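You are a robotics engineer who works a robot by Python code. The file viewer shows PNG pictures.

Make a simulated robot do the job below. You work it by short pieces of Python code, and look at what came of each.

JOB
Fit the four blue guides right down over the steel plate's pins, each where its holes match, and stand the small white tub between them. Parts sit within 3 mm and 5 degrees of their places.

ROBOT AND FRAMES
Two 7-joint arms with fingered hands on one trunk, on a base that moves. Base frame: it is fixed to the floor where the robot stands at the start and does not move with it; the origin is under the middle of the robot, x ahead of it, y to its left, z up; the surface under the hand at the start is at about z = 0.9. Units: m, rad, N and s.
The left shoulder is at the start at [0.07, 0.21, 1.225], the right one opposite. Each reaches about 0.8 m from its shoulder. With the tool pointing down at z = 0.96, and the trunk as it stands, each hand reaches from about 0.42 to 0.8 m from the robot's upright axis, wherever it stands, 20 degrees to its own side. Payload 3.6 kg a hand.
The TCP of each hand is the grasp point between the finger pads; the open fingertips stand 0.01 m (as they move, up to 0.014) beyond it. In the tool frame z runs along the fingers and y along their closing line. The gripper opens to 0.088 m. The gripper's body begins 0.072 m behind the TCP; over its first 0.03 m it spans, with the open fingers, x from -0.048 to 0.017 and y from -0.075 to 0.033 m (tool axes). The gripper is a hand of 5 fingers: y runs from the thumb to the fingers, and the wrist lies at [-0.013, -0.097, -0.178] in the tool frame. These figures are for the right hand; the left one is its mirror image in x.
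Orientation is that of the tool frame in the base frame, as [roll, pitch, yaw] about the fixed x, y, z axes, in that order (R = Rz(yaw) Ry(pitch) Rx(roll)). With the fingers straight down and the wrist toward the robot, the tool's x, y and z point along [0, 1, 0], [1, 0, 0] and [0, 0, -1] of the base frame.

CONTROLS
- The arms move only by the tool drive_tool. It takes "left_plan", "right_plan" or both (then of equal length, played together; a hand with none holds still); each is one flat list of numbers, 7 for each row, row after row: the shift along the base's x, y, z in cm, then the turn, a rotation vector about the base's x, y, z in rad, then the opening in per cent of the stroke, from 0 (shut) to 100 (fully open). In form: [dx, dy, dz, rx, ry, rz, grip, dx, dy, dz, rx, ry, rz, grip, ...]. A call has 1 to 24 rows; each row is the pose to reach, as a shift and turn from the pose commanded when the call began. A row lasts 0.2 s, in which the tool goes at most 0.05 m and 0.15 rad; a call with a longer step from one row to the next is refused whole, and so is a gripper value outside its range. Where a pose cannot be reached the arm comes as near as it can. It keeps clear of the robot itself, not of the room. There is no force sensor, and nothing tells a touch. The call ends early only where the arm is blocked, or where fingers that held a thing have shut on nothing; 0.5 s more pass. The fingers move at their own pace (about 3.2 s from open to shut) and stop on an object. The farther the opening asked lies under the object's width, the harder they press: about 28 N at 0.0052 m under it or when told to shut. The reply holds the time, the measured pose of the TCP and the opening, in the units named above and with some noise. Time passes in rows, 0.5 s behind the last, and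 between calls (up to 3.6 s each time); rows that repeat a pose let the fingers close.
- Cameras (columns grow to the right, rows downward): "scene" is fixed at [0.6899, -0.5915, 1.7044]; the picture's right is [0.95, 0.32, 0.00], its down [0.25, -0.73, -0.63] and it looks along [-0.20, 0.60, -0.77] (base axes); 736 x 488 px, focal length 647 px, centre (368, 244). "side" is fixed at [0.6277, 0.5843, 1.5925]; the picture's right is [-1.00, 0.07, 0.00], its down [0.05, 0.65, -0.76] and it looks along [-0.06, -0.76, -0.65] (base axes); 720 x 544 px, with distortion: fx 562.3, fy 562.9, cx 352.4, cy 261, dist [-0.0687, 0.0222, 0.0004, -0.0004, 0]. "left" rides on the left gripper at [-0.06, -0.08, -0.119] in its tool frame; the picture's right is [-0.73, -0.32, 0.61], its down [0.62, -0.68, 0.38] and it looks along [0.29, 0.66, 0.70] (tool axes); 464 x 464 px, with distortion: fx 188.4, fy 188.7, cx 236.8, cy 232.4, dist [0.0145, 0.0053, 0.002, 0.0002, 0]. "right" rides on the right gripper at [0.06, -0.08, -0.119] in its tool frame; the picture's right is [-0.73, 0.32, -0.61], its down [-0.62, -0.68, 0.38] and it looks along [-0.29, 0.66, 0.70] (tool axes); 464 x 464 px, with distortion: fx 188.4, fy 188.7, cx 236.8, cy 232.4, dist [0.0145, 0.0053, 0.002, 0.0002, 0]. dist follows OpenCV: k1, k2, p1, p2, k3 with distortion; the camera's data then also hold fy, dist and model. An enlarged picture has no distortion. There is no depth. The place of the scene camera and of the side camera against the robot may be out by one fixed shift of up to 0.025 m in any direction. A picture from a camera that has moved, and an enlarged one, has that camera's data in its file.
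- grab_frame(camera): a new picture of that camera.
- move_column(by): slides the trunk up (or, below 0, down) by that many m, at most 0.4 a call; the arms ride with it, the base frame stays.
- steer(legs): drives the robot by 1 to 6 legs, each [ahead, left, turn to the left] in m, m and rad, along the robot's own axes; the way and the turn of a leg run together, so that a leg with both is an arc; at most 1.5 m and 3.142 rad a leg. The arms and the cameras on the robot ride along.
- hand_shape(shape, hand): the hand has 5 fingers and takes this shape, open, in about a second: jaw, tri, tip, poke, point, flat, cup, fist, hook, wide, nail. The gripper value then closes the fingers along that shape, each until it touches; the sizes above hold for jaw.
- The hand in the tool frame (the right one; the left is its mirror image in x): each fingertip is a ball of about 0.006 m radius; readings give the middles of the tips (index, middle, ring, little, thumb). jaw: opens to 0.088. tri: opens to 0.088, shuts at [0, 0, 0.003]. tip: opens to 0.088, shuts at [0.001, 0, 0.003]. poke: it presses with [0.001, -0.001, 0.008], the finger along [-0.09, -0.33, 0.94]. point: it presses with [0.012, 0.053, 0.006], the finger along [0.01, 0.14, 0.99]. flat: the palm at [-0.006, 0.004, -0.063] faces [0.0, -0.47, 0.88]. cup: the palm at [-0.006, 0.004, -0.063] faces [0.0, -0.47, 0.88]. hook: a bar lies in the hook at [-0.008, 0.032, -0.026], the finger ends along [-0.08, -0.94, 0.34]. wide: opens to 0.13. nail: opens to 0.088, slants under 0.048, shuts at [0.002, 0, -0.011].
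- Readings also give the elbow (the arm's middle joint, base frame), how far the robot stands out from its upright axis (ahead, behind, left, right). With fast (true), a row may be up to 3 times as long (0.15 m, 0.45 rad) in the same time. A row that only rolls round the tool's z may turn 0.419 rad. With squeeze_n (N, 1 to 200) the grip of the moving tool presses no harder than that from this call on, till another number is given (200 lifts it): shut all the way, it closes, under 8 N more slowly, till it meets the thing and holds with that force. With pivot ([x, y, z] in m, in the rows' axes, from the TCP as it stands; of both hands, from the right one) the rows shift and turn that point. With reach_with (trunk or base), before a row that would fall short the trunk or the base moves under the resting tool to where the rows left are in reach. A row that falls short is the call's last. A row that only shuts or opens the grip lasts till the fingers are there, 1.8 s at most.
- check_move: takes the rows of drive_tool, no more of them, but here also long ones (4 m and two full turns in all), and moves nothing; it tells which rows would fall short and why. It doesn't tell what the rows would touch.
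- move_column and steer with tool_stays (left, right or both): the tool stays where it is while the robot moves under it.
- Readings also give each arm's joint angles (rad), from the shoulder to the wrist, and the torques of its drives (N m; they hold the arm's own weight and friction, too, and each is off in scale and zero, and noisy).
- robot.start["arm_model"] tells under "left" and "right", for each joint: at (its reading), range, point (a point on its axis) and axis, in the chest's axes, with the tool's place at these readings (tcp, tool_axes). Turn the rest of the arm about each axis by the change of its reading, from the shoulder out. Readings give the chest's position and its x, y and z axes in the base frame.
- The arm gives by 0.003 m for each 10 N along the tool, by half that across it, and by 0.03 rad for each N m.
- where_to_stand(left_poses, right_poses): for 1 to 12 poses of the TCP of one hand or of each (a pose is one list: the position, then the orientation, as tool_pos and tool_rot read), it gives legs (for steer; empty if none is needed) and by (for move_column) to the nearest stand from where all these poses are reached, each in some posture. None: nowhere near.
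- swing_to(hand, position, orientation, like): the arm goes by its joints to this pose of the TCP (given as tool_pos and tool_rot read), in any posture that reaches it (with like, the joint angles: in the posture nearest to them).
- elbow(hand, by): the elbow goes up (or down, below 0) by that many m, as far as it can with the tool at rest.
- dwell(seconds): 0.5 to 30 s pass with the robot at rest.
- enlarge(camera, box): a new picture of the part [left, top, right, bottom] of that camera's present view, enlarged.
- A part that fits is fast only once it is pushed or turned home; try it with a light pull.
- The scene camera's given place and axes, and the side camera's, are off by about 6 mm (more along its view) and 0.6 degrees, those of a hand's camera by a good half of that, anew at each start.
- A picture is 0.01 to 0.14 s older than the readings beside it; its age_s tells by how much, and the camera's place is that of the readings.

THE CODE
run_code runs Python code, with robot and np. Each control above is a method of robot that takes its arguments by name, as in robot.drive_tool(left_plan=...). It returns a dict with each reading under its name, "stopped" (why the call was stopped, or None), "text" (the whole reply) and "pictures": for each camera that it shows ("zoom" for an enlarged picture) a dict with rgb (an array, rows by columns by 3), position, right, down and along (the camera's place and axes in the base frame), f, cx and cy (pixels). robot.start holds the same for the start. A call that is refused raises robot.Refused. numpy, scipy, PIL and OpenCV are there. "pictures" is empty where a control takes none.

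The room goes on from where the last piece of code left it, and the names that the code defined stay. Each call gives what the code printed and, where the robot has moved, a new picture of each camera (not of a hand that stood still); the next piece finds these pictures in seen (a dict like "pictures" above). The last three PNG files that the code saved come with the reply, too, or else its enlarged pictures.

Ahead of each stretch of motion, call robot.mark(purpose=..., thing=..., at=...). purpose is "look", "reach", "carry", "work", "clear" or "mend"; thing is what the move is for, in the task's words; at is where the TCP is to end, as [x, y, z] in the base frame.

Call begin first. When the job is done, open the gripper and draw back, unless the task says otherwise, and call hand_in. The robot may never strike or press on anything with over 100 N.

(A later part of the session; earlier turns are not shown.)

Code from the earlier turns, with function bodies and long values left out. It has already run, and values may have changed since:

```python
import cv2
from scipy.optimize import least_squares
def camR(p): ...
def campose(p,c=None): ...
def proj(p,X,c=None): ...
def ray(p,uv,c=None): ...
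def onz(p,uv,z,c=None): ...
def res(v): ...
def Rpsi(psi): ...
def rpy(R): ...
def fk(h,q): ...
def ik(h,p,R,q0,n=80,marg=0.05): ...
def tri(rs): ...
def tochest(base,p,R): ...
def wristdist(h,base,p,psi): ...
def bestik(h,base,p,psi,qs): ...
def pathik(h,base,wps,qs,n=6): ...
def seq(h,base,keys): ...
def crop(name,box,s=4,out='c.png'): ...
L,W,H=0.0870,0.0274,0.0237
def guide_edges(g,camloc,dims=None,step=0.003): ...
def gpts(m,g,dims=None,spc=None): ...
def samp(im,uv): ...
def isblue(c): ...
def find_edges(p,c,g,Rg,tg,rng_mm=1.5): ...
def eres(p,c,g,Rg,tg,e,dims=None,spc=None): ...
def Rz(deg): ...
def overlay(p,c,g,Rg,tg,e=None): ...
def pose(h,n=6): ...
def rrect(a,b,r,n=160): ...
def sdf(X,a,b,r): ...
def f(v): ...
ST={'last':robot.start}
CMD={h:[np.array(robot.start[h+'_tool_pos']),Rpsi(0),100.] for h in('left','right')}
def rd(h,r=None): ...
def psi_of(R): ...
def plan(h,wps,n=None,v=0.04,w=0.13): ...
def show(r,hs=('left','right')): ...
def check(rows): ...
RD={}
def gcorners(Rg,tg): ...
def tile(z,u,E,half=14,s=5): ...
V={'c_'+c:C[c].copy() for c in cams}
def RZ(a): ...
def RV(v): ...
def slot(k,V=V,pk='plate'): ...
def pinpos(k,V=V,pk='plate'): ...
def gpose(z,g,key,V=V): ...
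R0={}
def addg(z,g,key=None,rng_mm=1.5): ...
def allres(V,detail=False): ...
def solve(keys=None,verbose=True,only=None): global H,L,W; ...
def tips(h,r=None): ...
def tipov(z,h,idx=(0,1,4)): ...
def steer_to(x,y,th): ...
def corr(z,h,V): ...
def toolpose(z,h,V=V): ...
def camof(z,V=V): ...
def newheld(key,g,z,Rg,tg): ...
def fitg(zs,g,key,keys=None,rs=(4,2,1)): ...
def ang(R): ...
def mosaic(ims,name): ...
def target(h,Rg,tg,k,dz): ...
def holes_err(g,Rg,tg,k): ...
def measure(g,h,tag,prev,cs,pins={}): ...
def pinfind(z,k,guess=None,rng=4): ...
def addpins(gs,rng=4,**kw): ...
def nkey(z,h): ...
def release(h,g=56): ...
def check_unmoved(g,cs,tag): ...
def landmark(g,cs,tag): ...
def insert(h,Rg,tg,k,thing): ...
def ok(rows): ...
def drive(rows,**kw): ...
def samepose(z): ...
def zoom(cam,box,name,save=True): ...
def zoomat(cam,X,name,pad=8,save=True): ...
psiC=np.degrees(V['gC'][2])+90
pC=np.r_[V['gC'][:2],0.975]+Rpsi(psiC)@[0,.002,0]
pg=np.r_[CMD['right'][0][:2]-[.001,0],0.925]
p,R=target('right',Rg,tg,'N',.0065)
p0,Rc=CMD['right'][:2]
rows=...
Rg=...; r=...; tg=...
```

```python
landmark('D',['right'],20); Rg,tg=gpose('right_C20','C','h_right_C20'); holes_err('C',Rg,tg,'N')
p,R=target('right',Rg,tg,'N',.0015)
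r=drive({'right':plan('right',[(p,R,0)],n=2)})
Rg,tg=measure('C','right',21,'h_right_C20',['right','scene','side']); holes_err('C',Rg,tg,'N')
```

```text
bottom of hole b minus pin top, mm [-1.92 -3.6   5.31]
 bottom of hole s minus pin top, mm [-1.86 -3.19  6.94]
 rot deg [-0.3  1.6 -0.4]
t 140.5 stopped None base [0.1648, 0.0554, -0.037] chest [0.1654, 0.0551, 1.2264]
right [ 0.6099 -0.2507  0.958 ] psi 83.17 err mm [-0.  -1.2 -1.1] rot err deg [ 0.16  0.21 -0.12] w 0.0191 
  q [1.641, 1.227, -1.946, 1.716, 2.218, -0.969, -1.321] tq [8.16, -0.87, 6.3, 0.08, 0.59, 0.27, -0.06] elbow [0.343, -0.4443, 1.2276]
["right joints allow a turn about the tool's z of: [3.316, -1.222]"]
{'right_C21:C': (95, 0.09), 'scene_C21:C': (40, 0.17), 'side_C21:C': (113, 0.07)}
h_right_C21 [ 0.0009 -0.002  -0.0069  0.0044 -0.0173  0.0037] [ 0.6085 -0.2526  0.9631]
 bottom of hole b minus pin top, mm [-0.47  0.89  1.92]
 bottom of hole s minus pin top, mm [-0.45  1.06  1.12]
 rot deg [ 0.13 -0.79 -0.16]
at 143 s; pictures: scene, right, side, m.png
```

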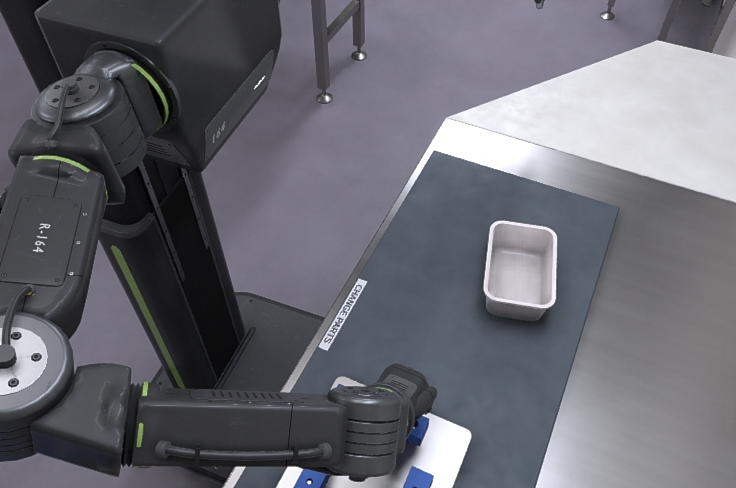

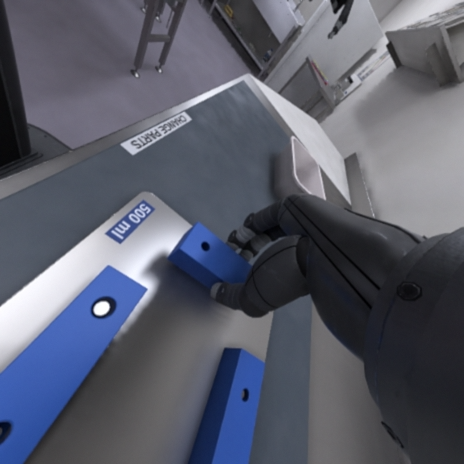

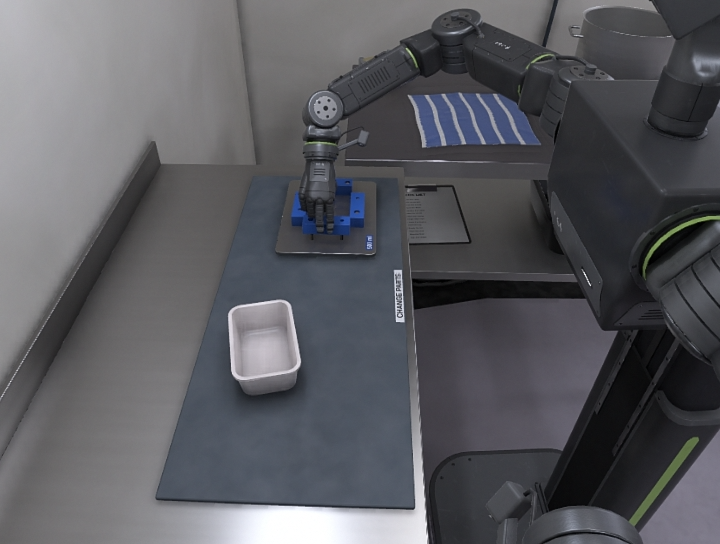

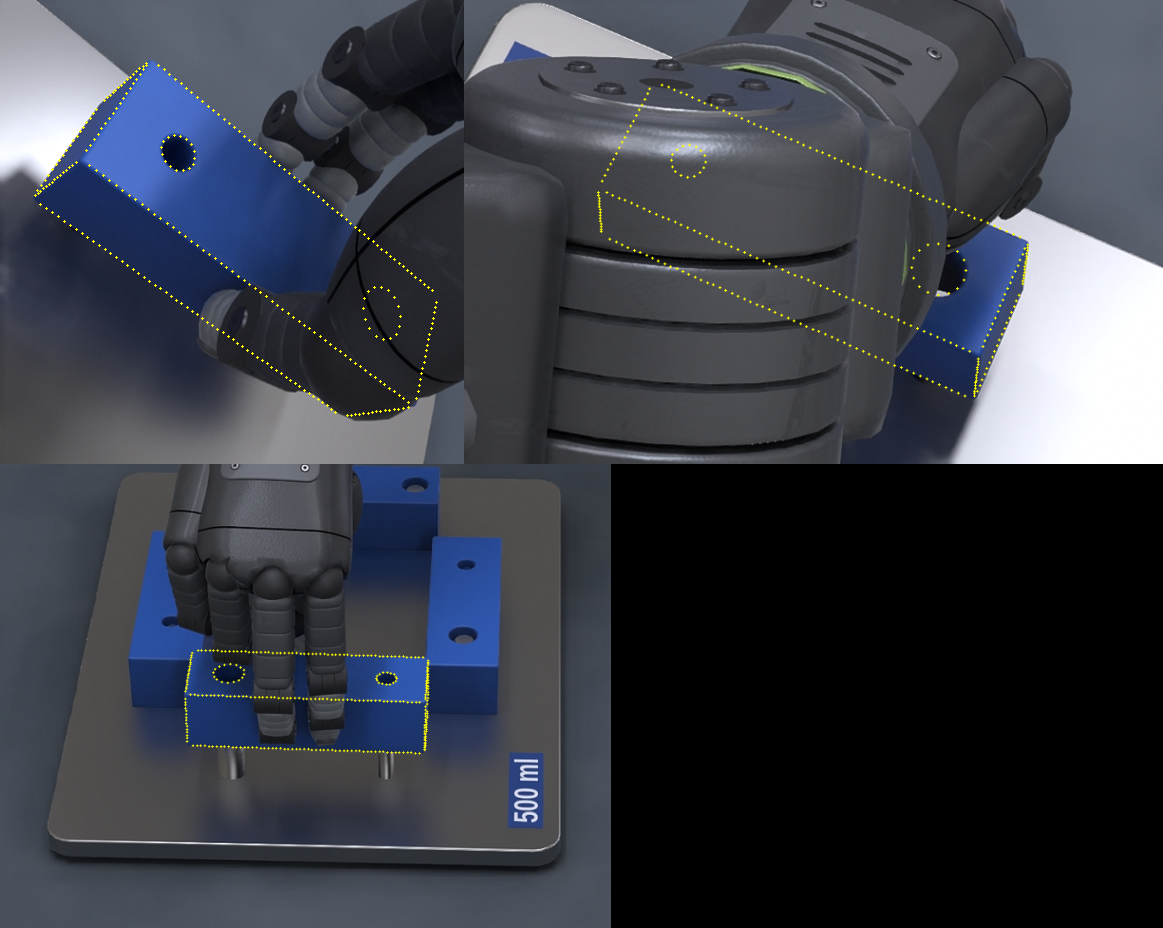

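```python
r=insert('right',Rg,tg,'N','last blue guide')
Rg,tg=measure('C','right',22,'h_right_C21',['right','scene','side']); holes_err('C',Rg,tg,'N')
zoom('side',[205,292,325,402],'side_T22'); zoom('scene',[445,210,595,330],'scene_T22');
```

```text
t 145.8 stopped None base [0.1648, 0.0554, -0.037] chest [0.1641, 0.0548, 1.2259]
right [ 0.6103 -0.2509  0.9358] psi 83.21 err mm [-0.3 -0.5  2. ] rot err deg [-0.07 -0.03 -0.23] w 0.0191 
  q [1.581, 1.201, -1.946, 1.677, 2.225, -0.937, -1.36] tq [7.08, -0.65, 4.96, -0.27, 0.21, 0.07, -0.1] elbow [0.349, -0.4417, 1.2149]
["right joints allow a turn about the tool's z of: [0.698, -1.222]"]
{'right_C22:C': (82, 0.09), 'scene_C22:C': (27, 0.15), 'side_C22:C': (94, 0.1)}
h_right_C22 [-0.0005 -0.0023 -0.0058  0.0044  0.0052  0.0012] [ 0.6097 -0.2531  0.9408]
 bottom of hole b minus pin top, mm [  0.38   0.15 -20.79]
 bottom of hole s minus pin top, mm [  0.4    0.31 -20.73]
 rot deg [-0.45  0.05 -0.16]
at 151 s; pictures: scene, right, side, m.png, side_T22.png, scene_T22.png
```

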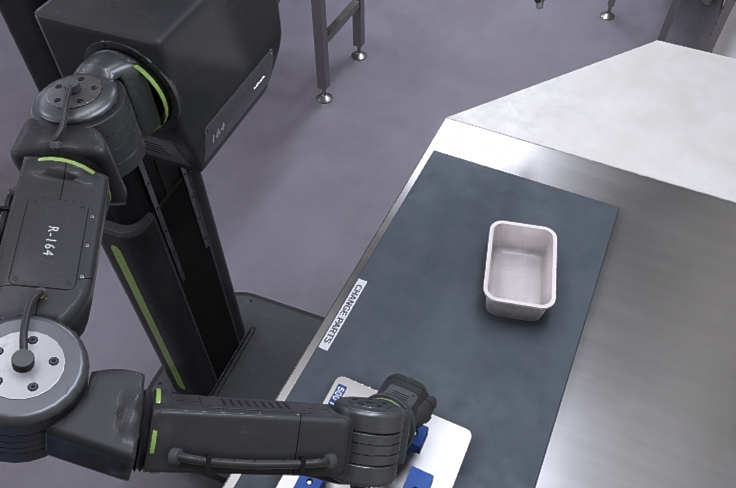

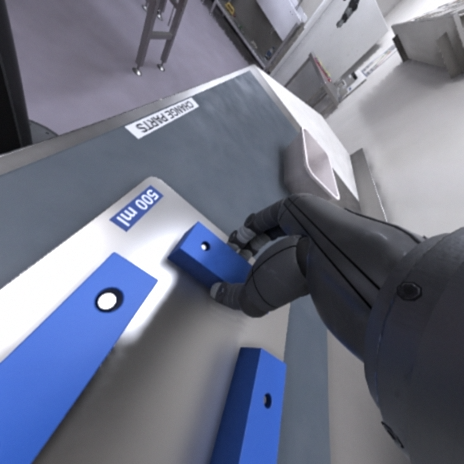

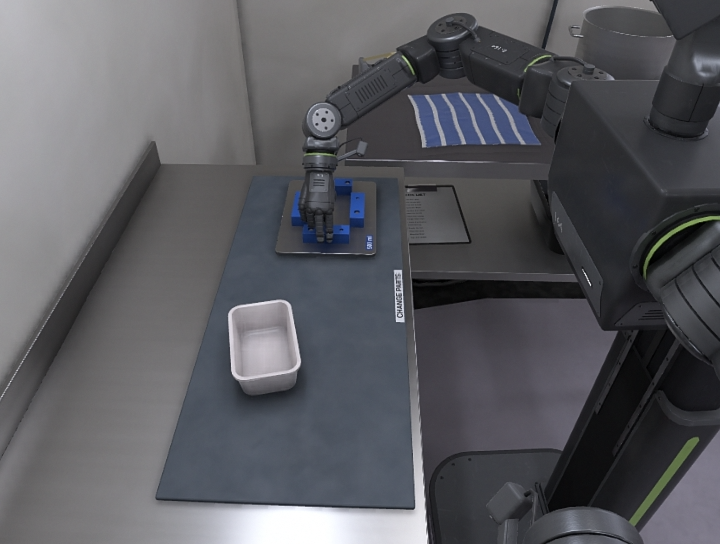

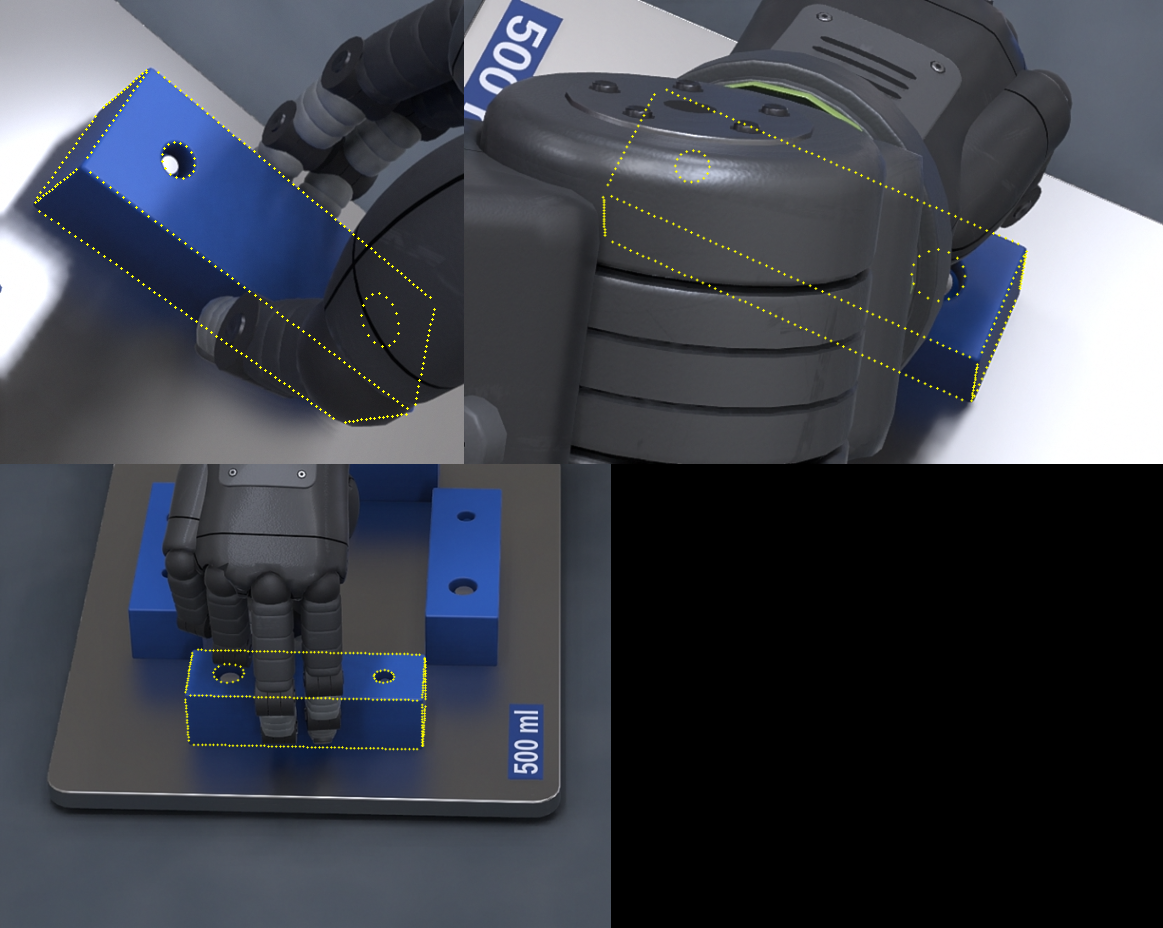

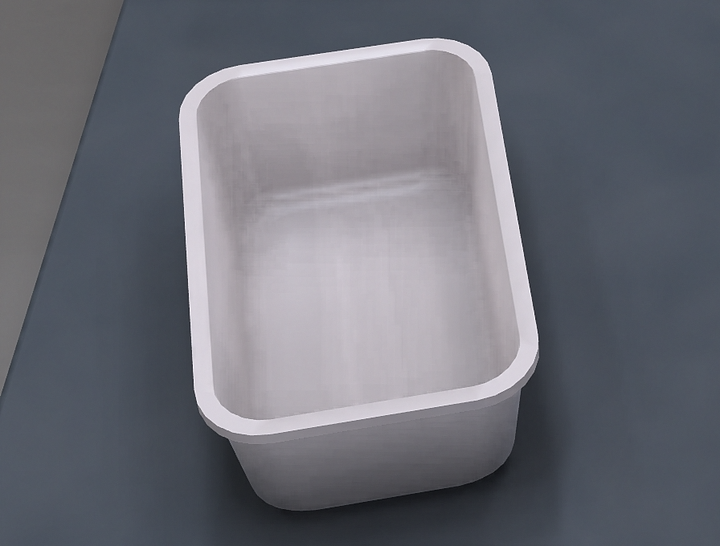

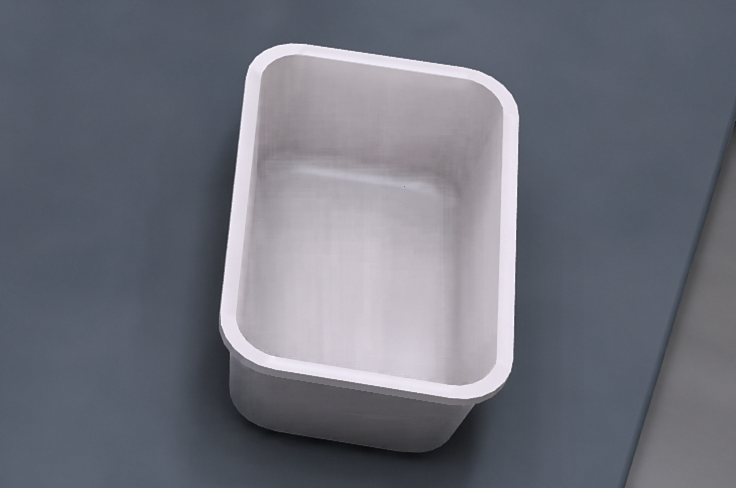

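```python
R0['wC']=Rg.copy(); V['wC']=np.r_[tg,0,0,0]
TD=np.array([.0482,.0735,.018,.005])
def tubpts(td):
    a,n=rrect(*td[:3]); b,n2=rrect(*(td[:3]-td[3])); return np.vstack([a,b]),np.vstack([n,-n2])
def tubedges(p,R,t,rng_mm):
    m,nr=tubpts(TD); X=m@R.T+t; uv=proj(p,X); tn=np.c_[-nr[:,1],nr[:,0],0*nr[:,0]]
    d=proj(p,X+1e-4*tn@R.T)-uv; d/=np.linalg.norm(d,axis=1)[:,None]; n=np.c_[-d[:,1],d[:,0]]; n*=np.sign((n*(proj(p,X+1e-4*nr@R.T)-uv)).sum(1))[:,None]
    pxmm=p['f']/((t-p['position'])@p['along'])/1000; r=max(2.5,rng_mm*pxmm); s=np.arange(-r,r+.01,.25); U=uv[:,None]+s[None,:,None]*n[:,None]
    gi=samp(p['_s'],U-.75*n[:,None]).mean(-1); go=samp(p['_s'],U+.75*n[:,None]).mean(-1); br=samp(p['_s'],U-2.5*n[:,None]).min(-1)
    Gd=(gi-go)*(br>.85*np.percentile(br,85)); i=Gd.argmax(1); q=uv+s[i][:,None]*n; hh,ww=p['rgb'].shape[:2]
    k=(Gd.max(1)>6)&(i>0)&(i<len(s)-1)&(q[:,0]>3)&(q[:,1]>3)&(q[:,0]<ww-3)&(q[:,1]<hh-3)
    return k,q[k],n[k],pxmm
def fittub(zs,R,t,dims=False,rs=(4,2.5,1.2)):
    global TD
    ps=[camof(z) for z in zs]
    for rg_ in rs:
        es=[tubedges(p,R,t,rg_) for p in ps]
        def f(v):
            m=tubpts(TD+v[6:] if dims else TD)[0]; X=m@(RV(v[3:6])@R).T+t+v[:3]
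            return np.concatenate([((proj(p,X[k])-q)*n).sum(1)/px for p,(k,q,n,px) in zip(ps,es)])
        s=least_squares(f,np.zeros(10 if dims else 6),loss='cauchy',f_scale=.1*rg_+.1,x_scale=.001); R=RV(s.x[3:6])@R; t=t+s.x[:3]
        if dims: TD=TD+s.x[6:]
    print('tub',t,ang(R),'n',[e[0].sum() for e in es],'med',np.median(np.abs(s.fun)).round(2)); ims=[]
    for p in ps:
        im=p['rgb'].copy()
        for u in proj(p,tubpts(TD)[0]@R.T+t): cv2.circle(im,(int(u[0]),int(u[1])),1,(255,0,0),-1)
        ims.append(im)
    mosaic(ims,'m.png'); return R,t
rim={'side_T22':[(225,66),(320,52),(420,38),(492,75),(515,205),(538,340),(195,385),(187,260),(179,120)],'scene_T22':[(300,43),(380,55),(470,68),(519,120),(516,235),(513,360),(219,315),(233,195),(247,75)]}
def f(v): return np.concatenate([sdf((np.array([onz(camof(z),u,v[2]) for u in us])-v[:3])@Rz(v[3]),*TD[:3]) for z,us in rim.items()])*1000
s=least_squares(f,[.705,.025,.961,7]); print(s.x,s.fun.round(1))
Rt_,tt_=fittub(list(rim),Rz(s.x[3]),s.x[:3],dims=True,rs=(2.5,1.5,1)); print(TD)
for z,uv,sg in(('side_T22',(228,438),1),('side_T22',(522,388),-1),('scene_T22',(229,352),-1),('scene_T22',(476,404),1)):
    print((onz(camof(z),uv,tt_[2]-.012)-tt_)@Rt_)
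for z,us in {'side_T22':[(310,510),(390,497),(475,482)],'scene_T22':[(275,431),(340,441),(410,452)]}.items():
    print(z,(np.array([onz(camof(z),u,V['ztop'][0]-H+.002) for u in us])-tt_)@Rt_)
print('pocket half',V['pd']-W/2)
```

```text
[0.7145 0.0289 0.9626 7.3359] [ 0.1 -0.1 -0.2  0.7  0.8  0.7  0.6  1.   1.1 -0.1 -0.2 -0.   0.9  0.8  0.9  1.2  1.   0.8]
tub [0.7146 0.0291 0.9612] [ 0.05 -0.01  7.43] n [np.int64(128), np.int64(128)] med 0.05
[0.0493 0.0743 0.0207 0.0055]
[ 0.0418  0.0635 -0.0121]
[-0.0426  0.0629 -0.012 ]
[-0.0439 -0.0615 -0.0119]
[ 0.0397 -0.0664 -0.012 ]
side_T22 [[ 0.023   0.0624 -0.0529]
 [-0.0006  0.0626 -0.0528]
 [-0.026   0.0624 -0.0528]]
scene_T22 [[-0.022  -0.0628 -0.0527]
 [ 0.0008 -0.0625 -0.0527]
 [ 0.0252 -0.0623 -0.0527]]
pocket half [0.0433 0.0684]
at 151 s; pictures: m.png
```

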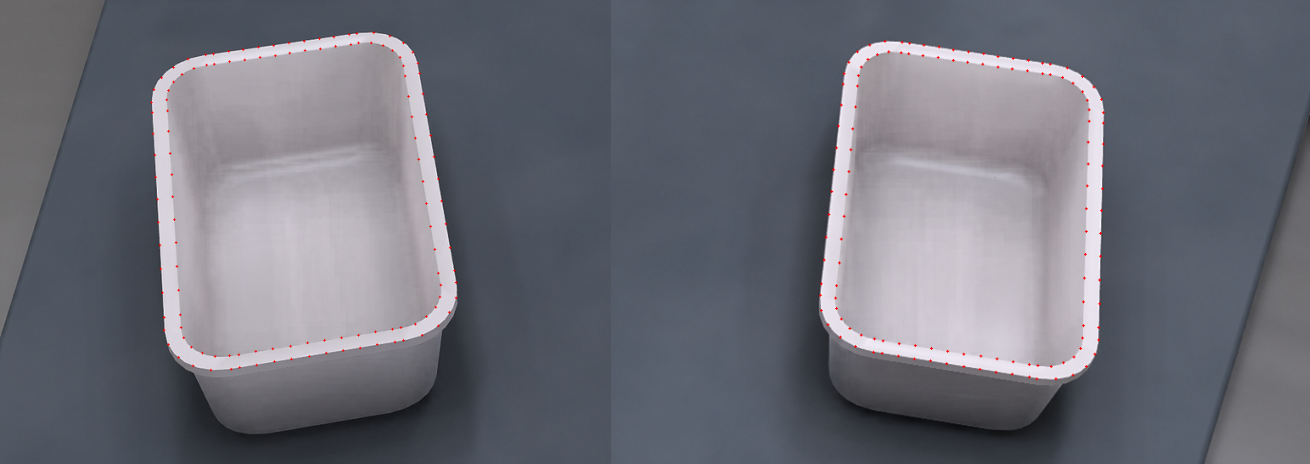

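```python
p0,Rc=CMD['right'][:2]; psiT=ang(Rt_)[2]; pT=np.r_[tt_[:2],1.0]
rows=plan('right',[(p0+[0,0,.04],Rc,56),([.635,-.18,1.012],Rpsi(64),70),(pT,Rpsi(psiT),100)],v=.04)
if ok({'right':np.vstack([rows,rows[-1]-[0,0,5.2,0,0,0,0]])}):
    robot.mark(purpose='clear',thing='last blue guide',at=[float(x) for x in p0+[0,0,.04]])
    release('right')
    robot.mark(purpose='reach',thing='small white tub',at=[float(pT[0]),float(pT[1]),0.948])
    r=drive({'right':rows})
    r=robot.hand_shape(shape='wide',hand='right'); ST['last']=r; show(r,['right']); print(r['right_fingertips'])
    def tubzooms(cs,tag,R,t,pad=8):
        X=np.vstack([rrect(*TD[:3])[0],rrect(.038,.063,.015)[0]-[0,0,.055]])@R.T+t; zs=['%s_T%s'%(c,tag) for c in cs]
        for z in zs: zoomat(z.split('_')[0],X,z,save=False,pad=pad)
        return zs
    zs=tubzooms(['side','scene','right'],23,Rt_,tt_,pad=25); Rt_,tt_=fittub(zs,Rt_,tt_)
```

```text
every row is in reach
t 154.9 stopped None base [0.1648, 0.0554, -0.037] chest [0.1661, 0.0539, 1.2254]
right [ 0.6098 -0.2519  0.9337] psi 83.21 err mm [-0.8 -1.5 -0.1] rot err deg [-0.07 -0.03 -0.23] w 0.0497 
  q [1.578, 1.199, -1.946, 1.676, 2.225, -0.935, -1.363] tq [8.62, -0.28, 6.05, 0.09, 0.52, 0.13, -0.01] elbow [0.3506, -0.4391, 1.2149]
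["right joints allow a turn about the tool's z of: [0.698, -1.222]"]
t 158.8 stopped None base [0.1648, 0.0554, -0.037] chest [0.1662, 0.0566, 1.2267]
right [0.7147 0.0284 0.9995] psi 7.40 err mm [ 0.1 -0.7 -0.5] rot err deg [ 0.02  0.33 -0.03] w 0.0829 
  q [1.78, 0.358, -1.977, 1.756, 1.023, -1.04, 1.47] tq [11.79, 0.26, 5.67, -0.75, -0.52, 0.14, 0.01] elbow [0.5142, -0.2553, 1.2787]
["right joints allow a turn about the tool's z of: [1.396, -2.094]"]
t 160.1 stopped None base [0.1648, 0.0554, -0.037] chest [0.1662, 0.0565, 1.2267]
right [0.7137 0.0281 0.9991] psi 7.40 err mm [-0.9 -1.  -0.9] rot err deg [ 0.02  0.33 -0.03] w 0.129 
  q [1.78, 0.36, -1.979, 1.758, 1.021, -1.04, 1.471] tq [12.58, -0.05, 5.99, -0.86, -0.59, 0.05, -0.01] elbow [0.5146, -0.2538, 1.2759]
[[0.0049, 0.0704, -0.0107], [-0.0096, 0.0705, -0.0113], [-0.0238, 0.0637, -0.0096], [-0.0372, 0.0569, -0.0232], [0.0001, -0.0697, -0.0128]]
tub [0.7146 0.0289 0.961 ] [-0.16  0.22  7.5 ] n [np.int64(107), np.int64(66), np.int64(72)] med 0.13
at 163 s; pictures: scene, right, side, m.png
```

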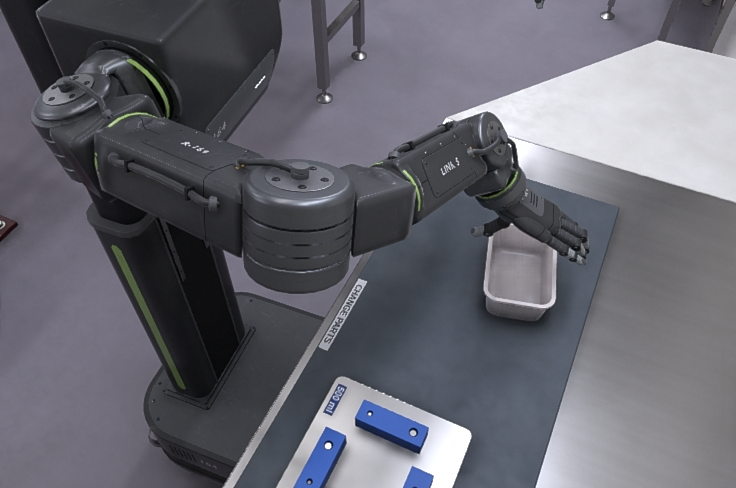

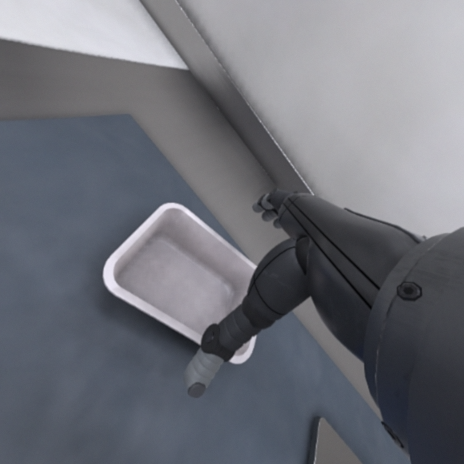

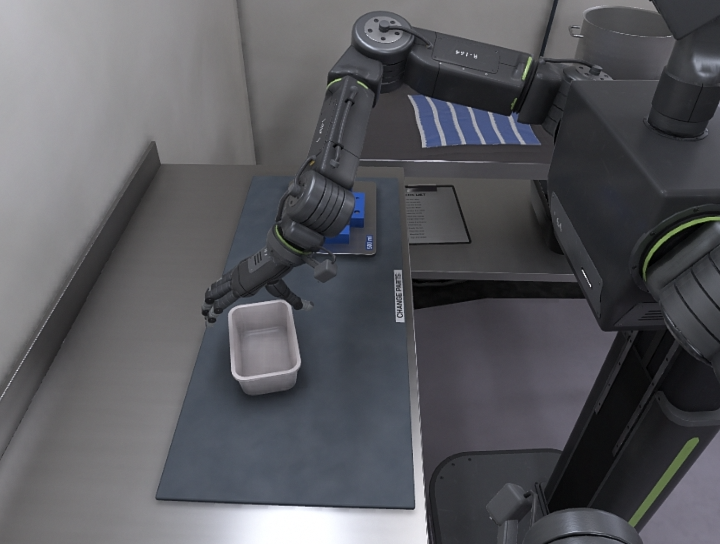

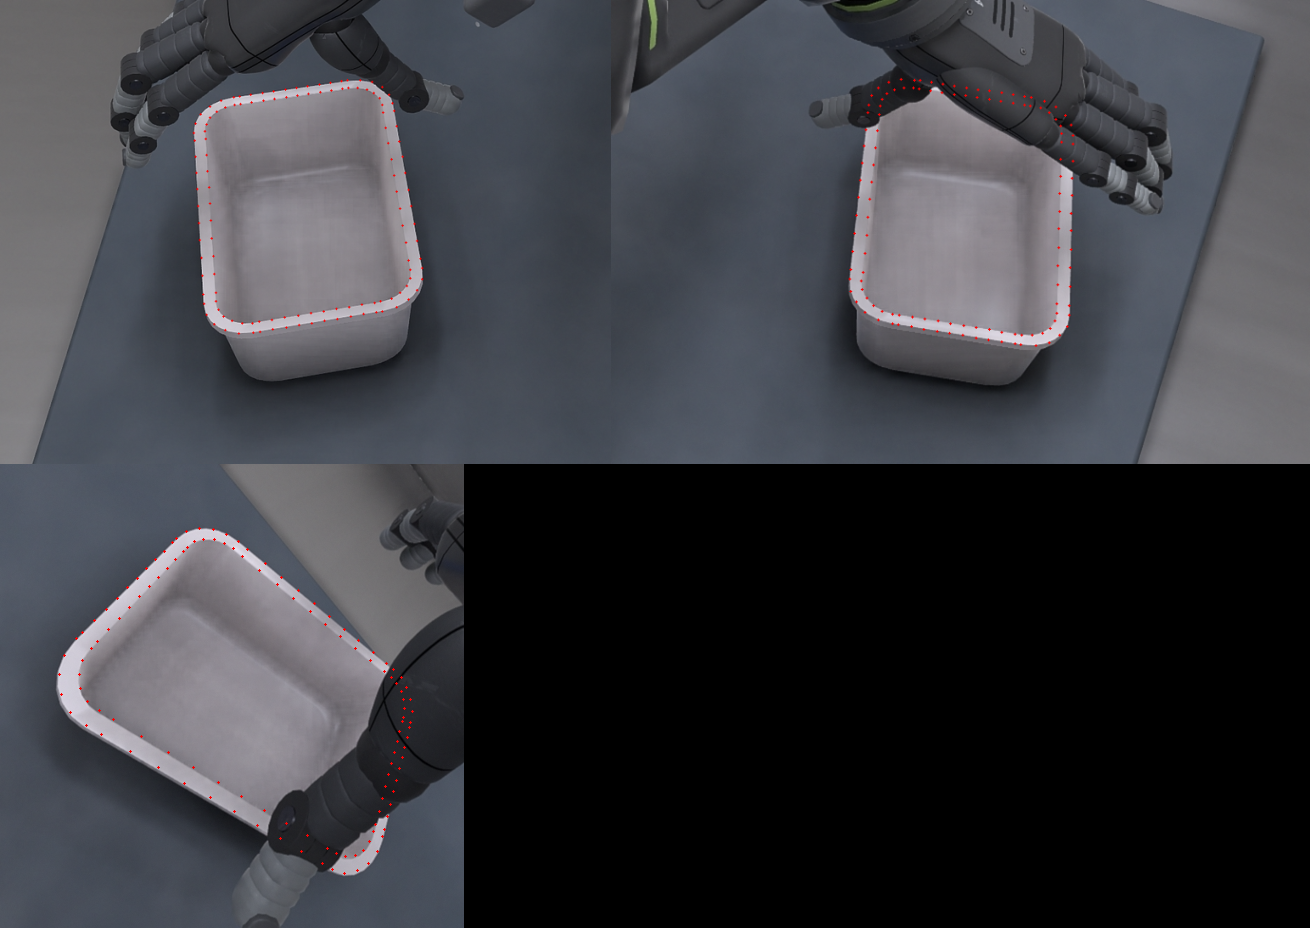

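```python
def intool(z,h,uvs,xt=0):
    Rt,pt=toolpose(z,h); o=[]
    for uv in uvs:
        t,d=ray(camof(z),uv); t=Rt.T@(t-pt); d=Rt.T@d; o.append(t+d*(xt-t[0])/d[0])
    return np.array(o)*1000
print(intool('side_hand','left',[(600,400),(585,350),(550,240)]))
CMD['right'][2]=100
pg=np.r_[tt_[:2]+[0,.001],0.9545]
r=drive({'right':plan('right',[(pg,Rpsi(psiT),87)],v=.015)}); print(r['right_fingertips']); print((tips('right')-tt_)@Rt_*1000)
X=tips('right'); zoomat('side',X,'side_h24',pad=15); zoomat('scene',X,'scene_h24',pad=15);
```

```text
[[  0.     -49.3059   1.8394]
 [  0.     -44.8183 -12.6318]
 [  0.     -35.0262 -42.8992]]
t 166.1 stopped None base [0.1648, 0.0554, -0.037] chest [0.167, 0.0558, 1.2264]
right [0.716  0.0282 0.9546] psi 7.40 err mm [ 1.4 -1.7  0.1] rot err deg [ 0.02  0.33 -0.03] w 0.1123 
  q [1.7, 0.333, -2.028, 1.716, 0.92, -0.995, 1.529] tq [12.2, 0.19, 6.04, -0.57, -0.47, 0.06, 0.01] elbow [0.5163, -0.2438, 1.2478]
["right joints allow a turn about the tool's z of: [1.571, -0.698]"]
[[0.0052, 0.0589, -0.0037], [-0.0091, 0.0626, -0.0054], [-0.0225, 0.0632, -0.0082], [-0.0366, 0.0591, -0.0243], [-0.0001, -0.0585, -0.0037]]
[[ 60.2057   4.2794  -2.7803]
 [ 63.8851 -10.0332  -1.1424]
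 [ 64.468  -23.4449   1.6046]
 [ 60.3736 -37.6004  17.6572]
 [-57.2027  -0.8277  -2.5903]]
at 168 s; pictures: scene, right, side, side_h24.png, scene_h24.png
```

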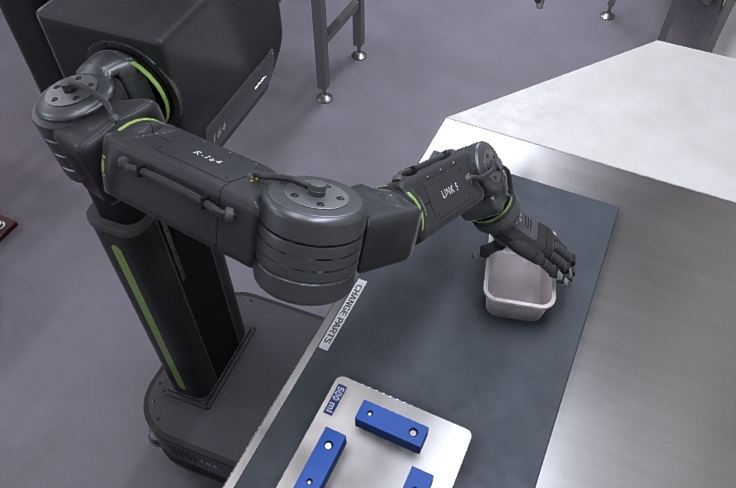

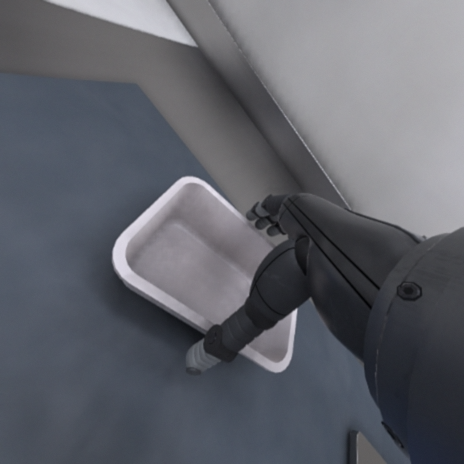

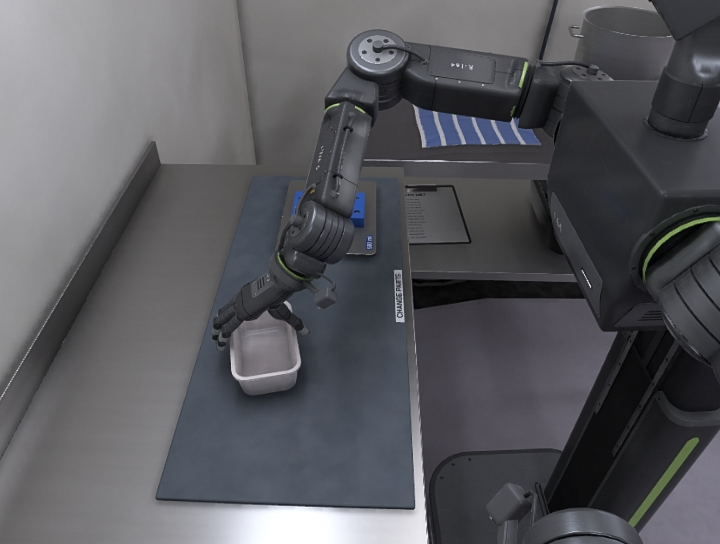

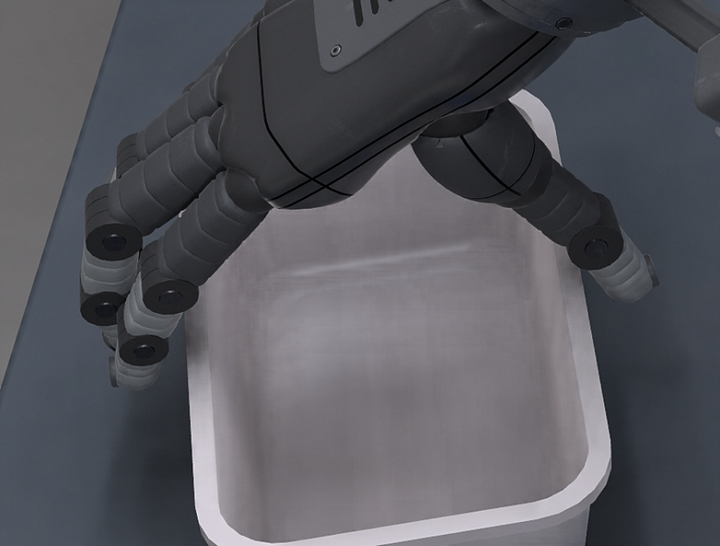

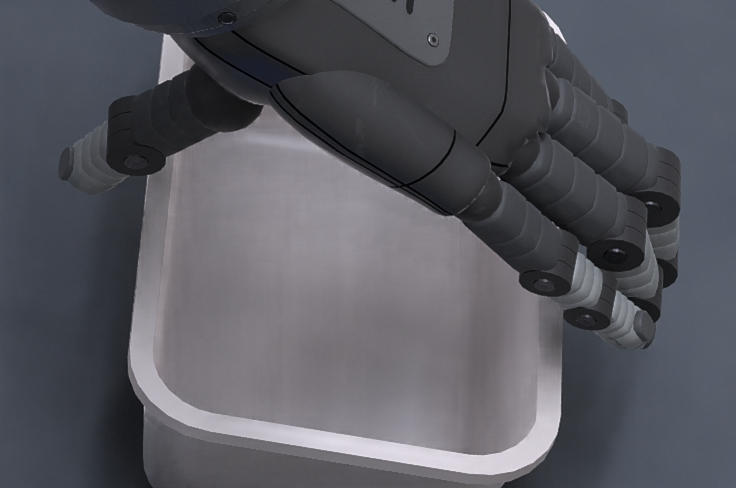

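```python
print('side tip',intool('side_h24','right',[(629,277)]),'joint',intool('side_h24','right',[(596,247)],.007))
print('scene tip',intool('scene_h24','right',[(88,168)]),'joint',intool('scene_h24','right',[(137,159)],-.007))
print('index tip',intool('side_h24','right',[(138,368)],.005),'joint',intool('side_h24','right',[(144,350)],.011))
Rq,tq=fittub(['side_h24','scene_h24'],Rt_,tt_,rs=(2,1)); print((tq-tt_)*1000)
mosaic([tipov('side_h24','right',(0,1,2,4)),tipov('scene_h24','right',(0,1,2,4))],'m.png')
```

```text
side tip [[  0.     -62.2232  -2.8884]] joint [[  7.     -54.2734 -23.3218]]
scene tip [[  0.     -64.5416  -2.3154]] joint [[ -7.     -54.2184 -17.1707]]
index tip [[ 5.     60.4145 -3.5501]] joint [[ 11.      57.1877 -16.28  ]]
tub [0.7146 0.0292 0.9612] [0.09 0.07 7.45] n [np.int64(45), np.int64(49)] med 0.07
[-0.006   0.3337  0.2048]
at 168 s; pictures: m.png
```

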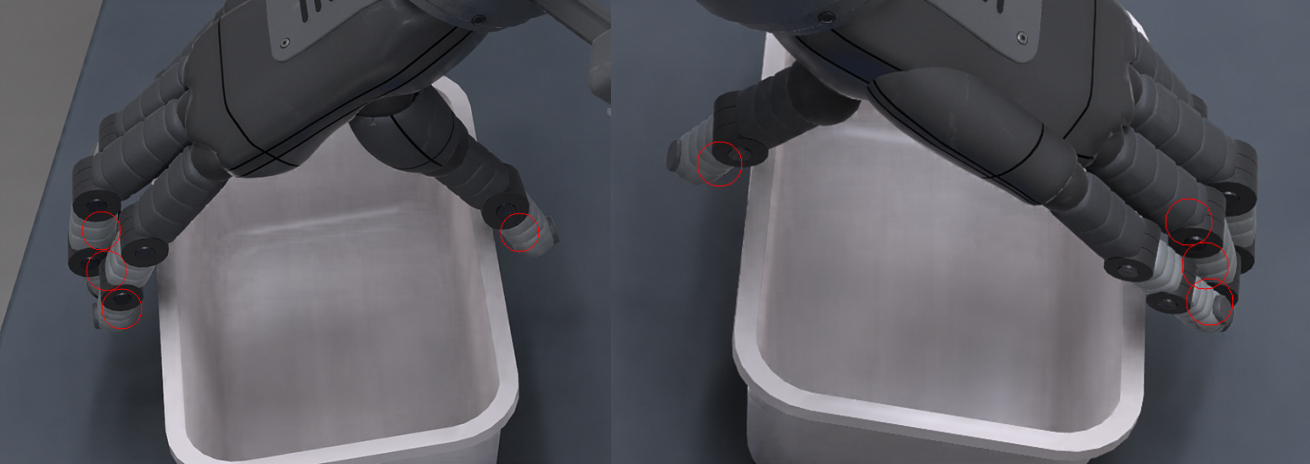

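```python
r=drive({'right':np.array([[-.05,0,-.15,0,0,0,85],[-.05,0,-.15,0,0,0,0]],float)},squeeze_n=9); print(r['right_fingertips']); print((tips('right')-tt_)@Rt_*1000)
zs=tubzooms(['side','scene','right'],25,Rt_,tt_,pad=15); Rt_,tt_=fittub(zs,Rt_,tt_)
```

```text
t 172.0 stopped None base [0.1648, 0.0554, -0.037] chest [0.166, 0.0561, 1.2255]
right [0.7134 0.0284 0.9551] psi 7.29 err mm [-0.7 -1.5  2.1] rot err deg [ 0.1   0.57 -0.14] w 0.0854 
  q [1.698, 0.332, -2.026, 1.714, 0.929, -0.993, 1.524] tq [10.9, -0.35, 4.42, -0.86, -0.38, 0.08, -0.08] elbow [0.5163, -0.2438, 1.2478]
["right joints allow a turn about the tool's z of: [1.571, -0.698]"]
[[0.0054, 0.0504, 0.0018], [-0.0092, 0.0448, 0.0032], [-0.0234, 0.0451, 0.0009], [-0.0359, 0.0499, -0.0176], [0.0, -0.0552, -0.0015]]
[[ 49.1452   4.9553  -7.9634]
 [ 43.4841  -9.6159  -9.4168]
 [ 43.7457 -23.8302  -7.2021]
 [ 48.6069 -36.4564  11.196 ]
 [-56.4529  -0.083   -4.0829]]
tub [0.7102 0.0282 0.9612] [-0.29  0.93  7.83] n [np.int64(45), np.int64(42), np.int64(70)] med 0.17
at 174 s; pictures: scene, right, side, m.png
```

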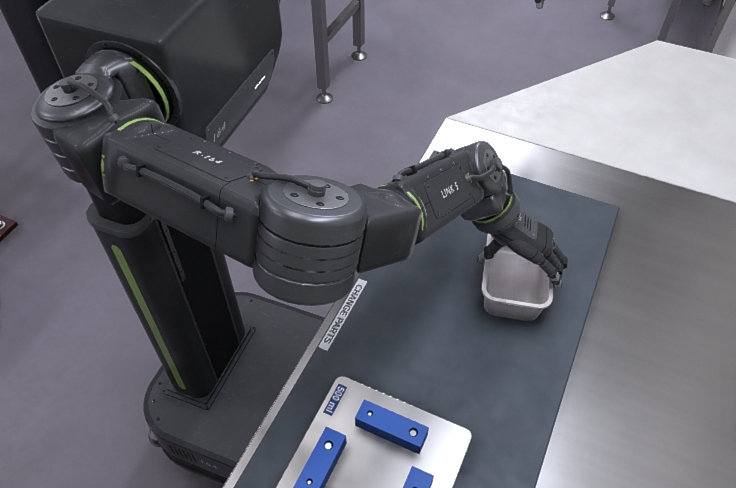

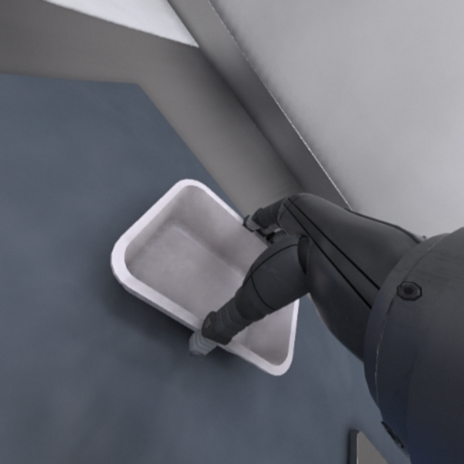

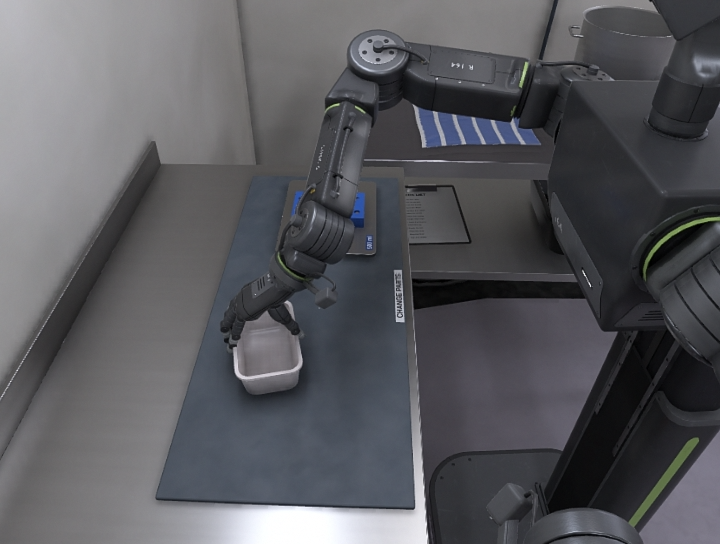

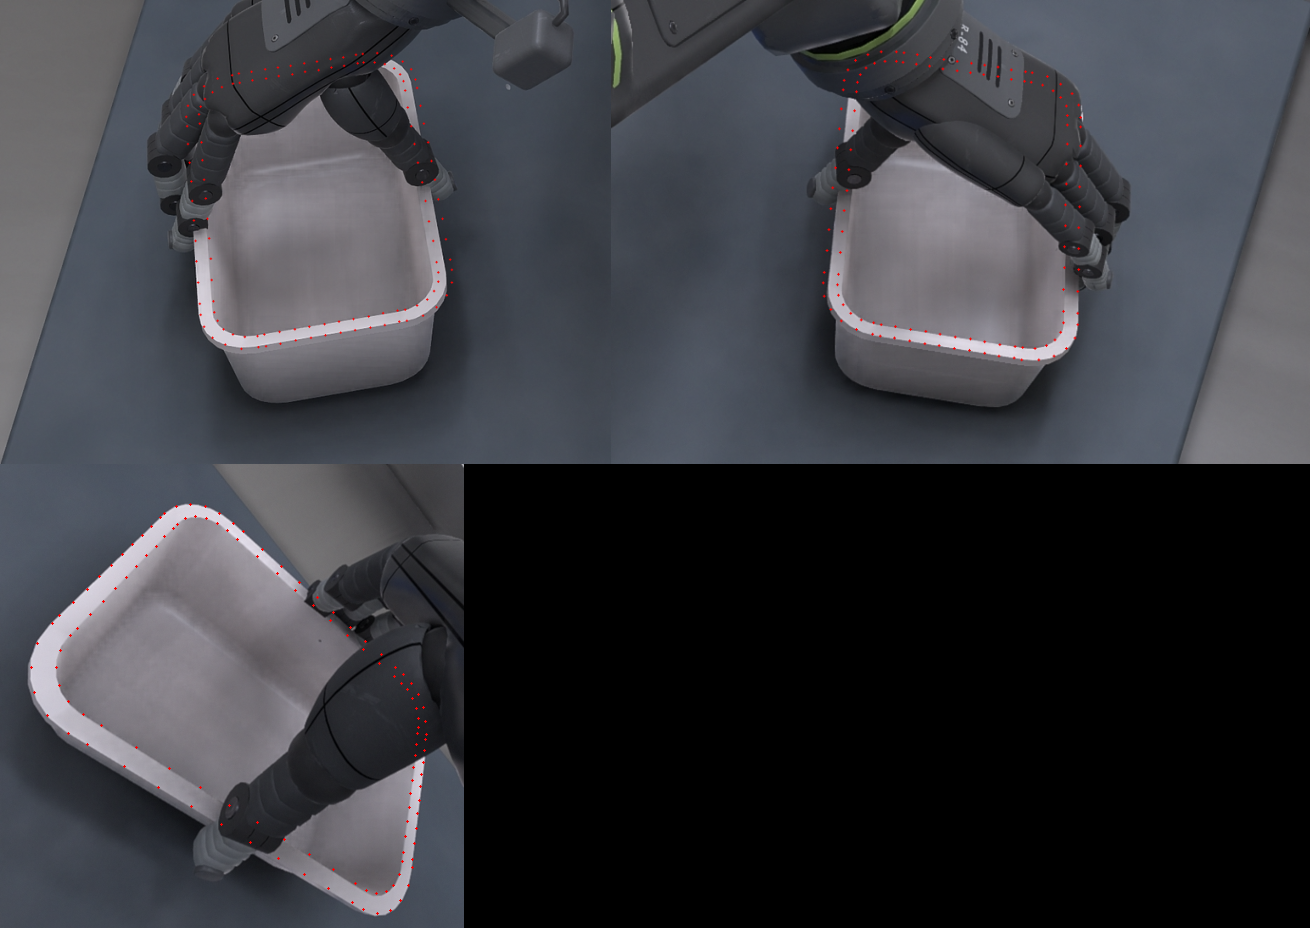

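```python
zoom('right',[140,270,290,400],'right_h25'); zoom('side',[210,305,330,400],'side_h25'); zoom('scene',[460,235,583,325],'scene_h25');
```

```text
at 178 s; pictures: right_h25.png, side_h25.png, scene_h25.png
```

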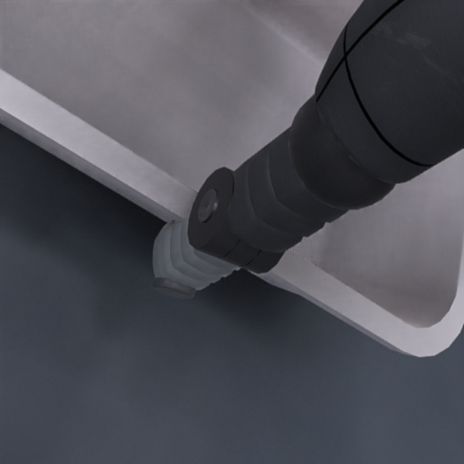

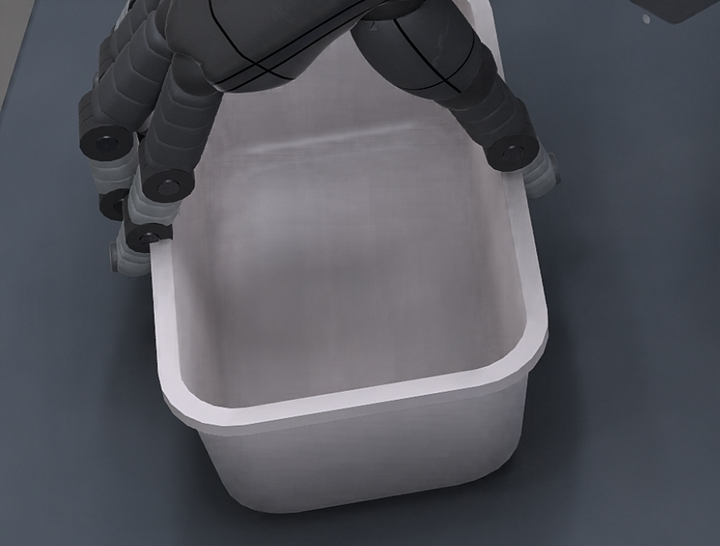

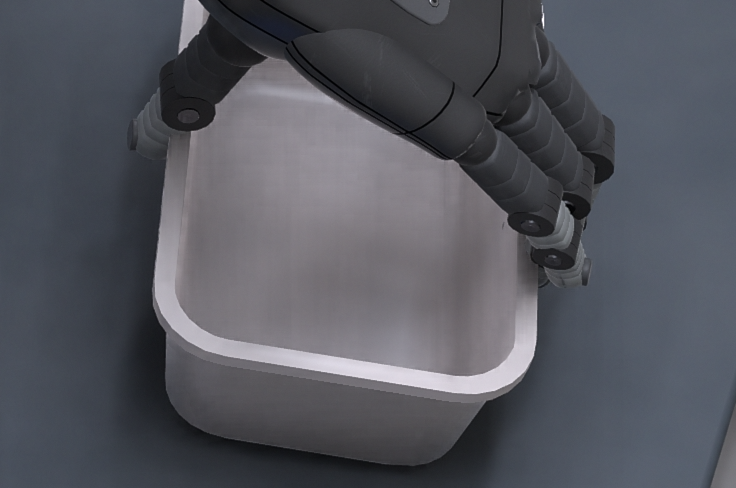

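```python
robot.mark(purpose='carry',thing='small white tub',at=[float(V['plate'][0]+.003),float(V['plate'][1]),0.965])
r=drive({'right':np.array([[0,0,.15,0,0,0,0],[0,0,.4,0,0,0,0],[0,0,.9,0,0,0,0],[0,0,1.6,0,0,0,0],[0,0,2.2,0,0,0,0]],float)},squeeze_n=5); print(r['right_fingertips'])
_tubedges=tubedges
ENDS=[True]
def tubedges(p,R,t,rng_mm):
    k,q,n,px=_tubedges(p,R,t,rng_mm)
    if not ENDS[0]: return k,q,n,px
    e=np.abs(tubpts(TD)[0][:,1])>.053
    return k&e,q[e[k]],n[e[k]],px
zs=tubzooms(['side','scene','right'],26,Rt_,tt_+[0,0,.02],pad=15); Rt_,tt_=fittub(zs,Rt_,tt_+[0,0,.019],rs=(6,4,2.5,1.2))
```

```text
t 179.7 stopped None base [0.1648, 0.0554, -0.037] chest [0.1671, 0.0549, 1.226]
right [0.7137 0.0285 0.9746] psi 7.35 err mm [-0.4 -1.4 -0.4] rot err deg [ 0.09  0.22 -0.08] w 0.0854 
  q [1.733, 0.346, -2.0, 1.738, 0.963, -1.019, 1.503] tq [12.39, -0.3, 6.16, -0.81, -0.52, 0.09, -0.01] elbow [0.5156, -0.2506, 1.2632]
["right joints allow a turn about the tool's z of: [1.571, -0.698]"]
[[0.0036, 0.0484, 0.0029], [-0.0091, 0.0446, 0.0043], [-0.0234, 0.0441, 0.0011], [-0.0359, 0.0499, -0.0176], [0.0, -0.0552, -0.0015]]
tub [0.7126 0.0285 0.9791] [-4.47  1.37  7.41] n [np.int64(44), np.int64(44), np.int64(65)] med 0.19
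at 182 s; pictures: scene, right, side, m.png
```

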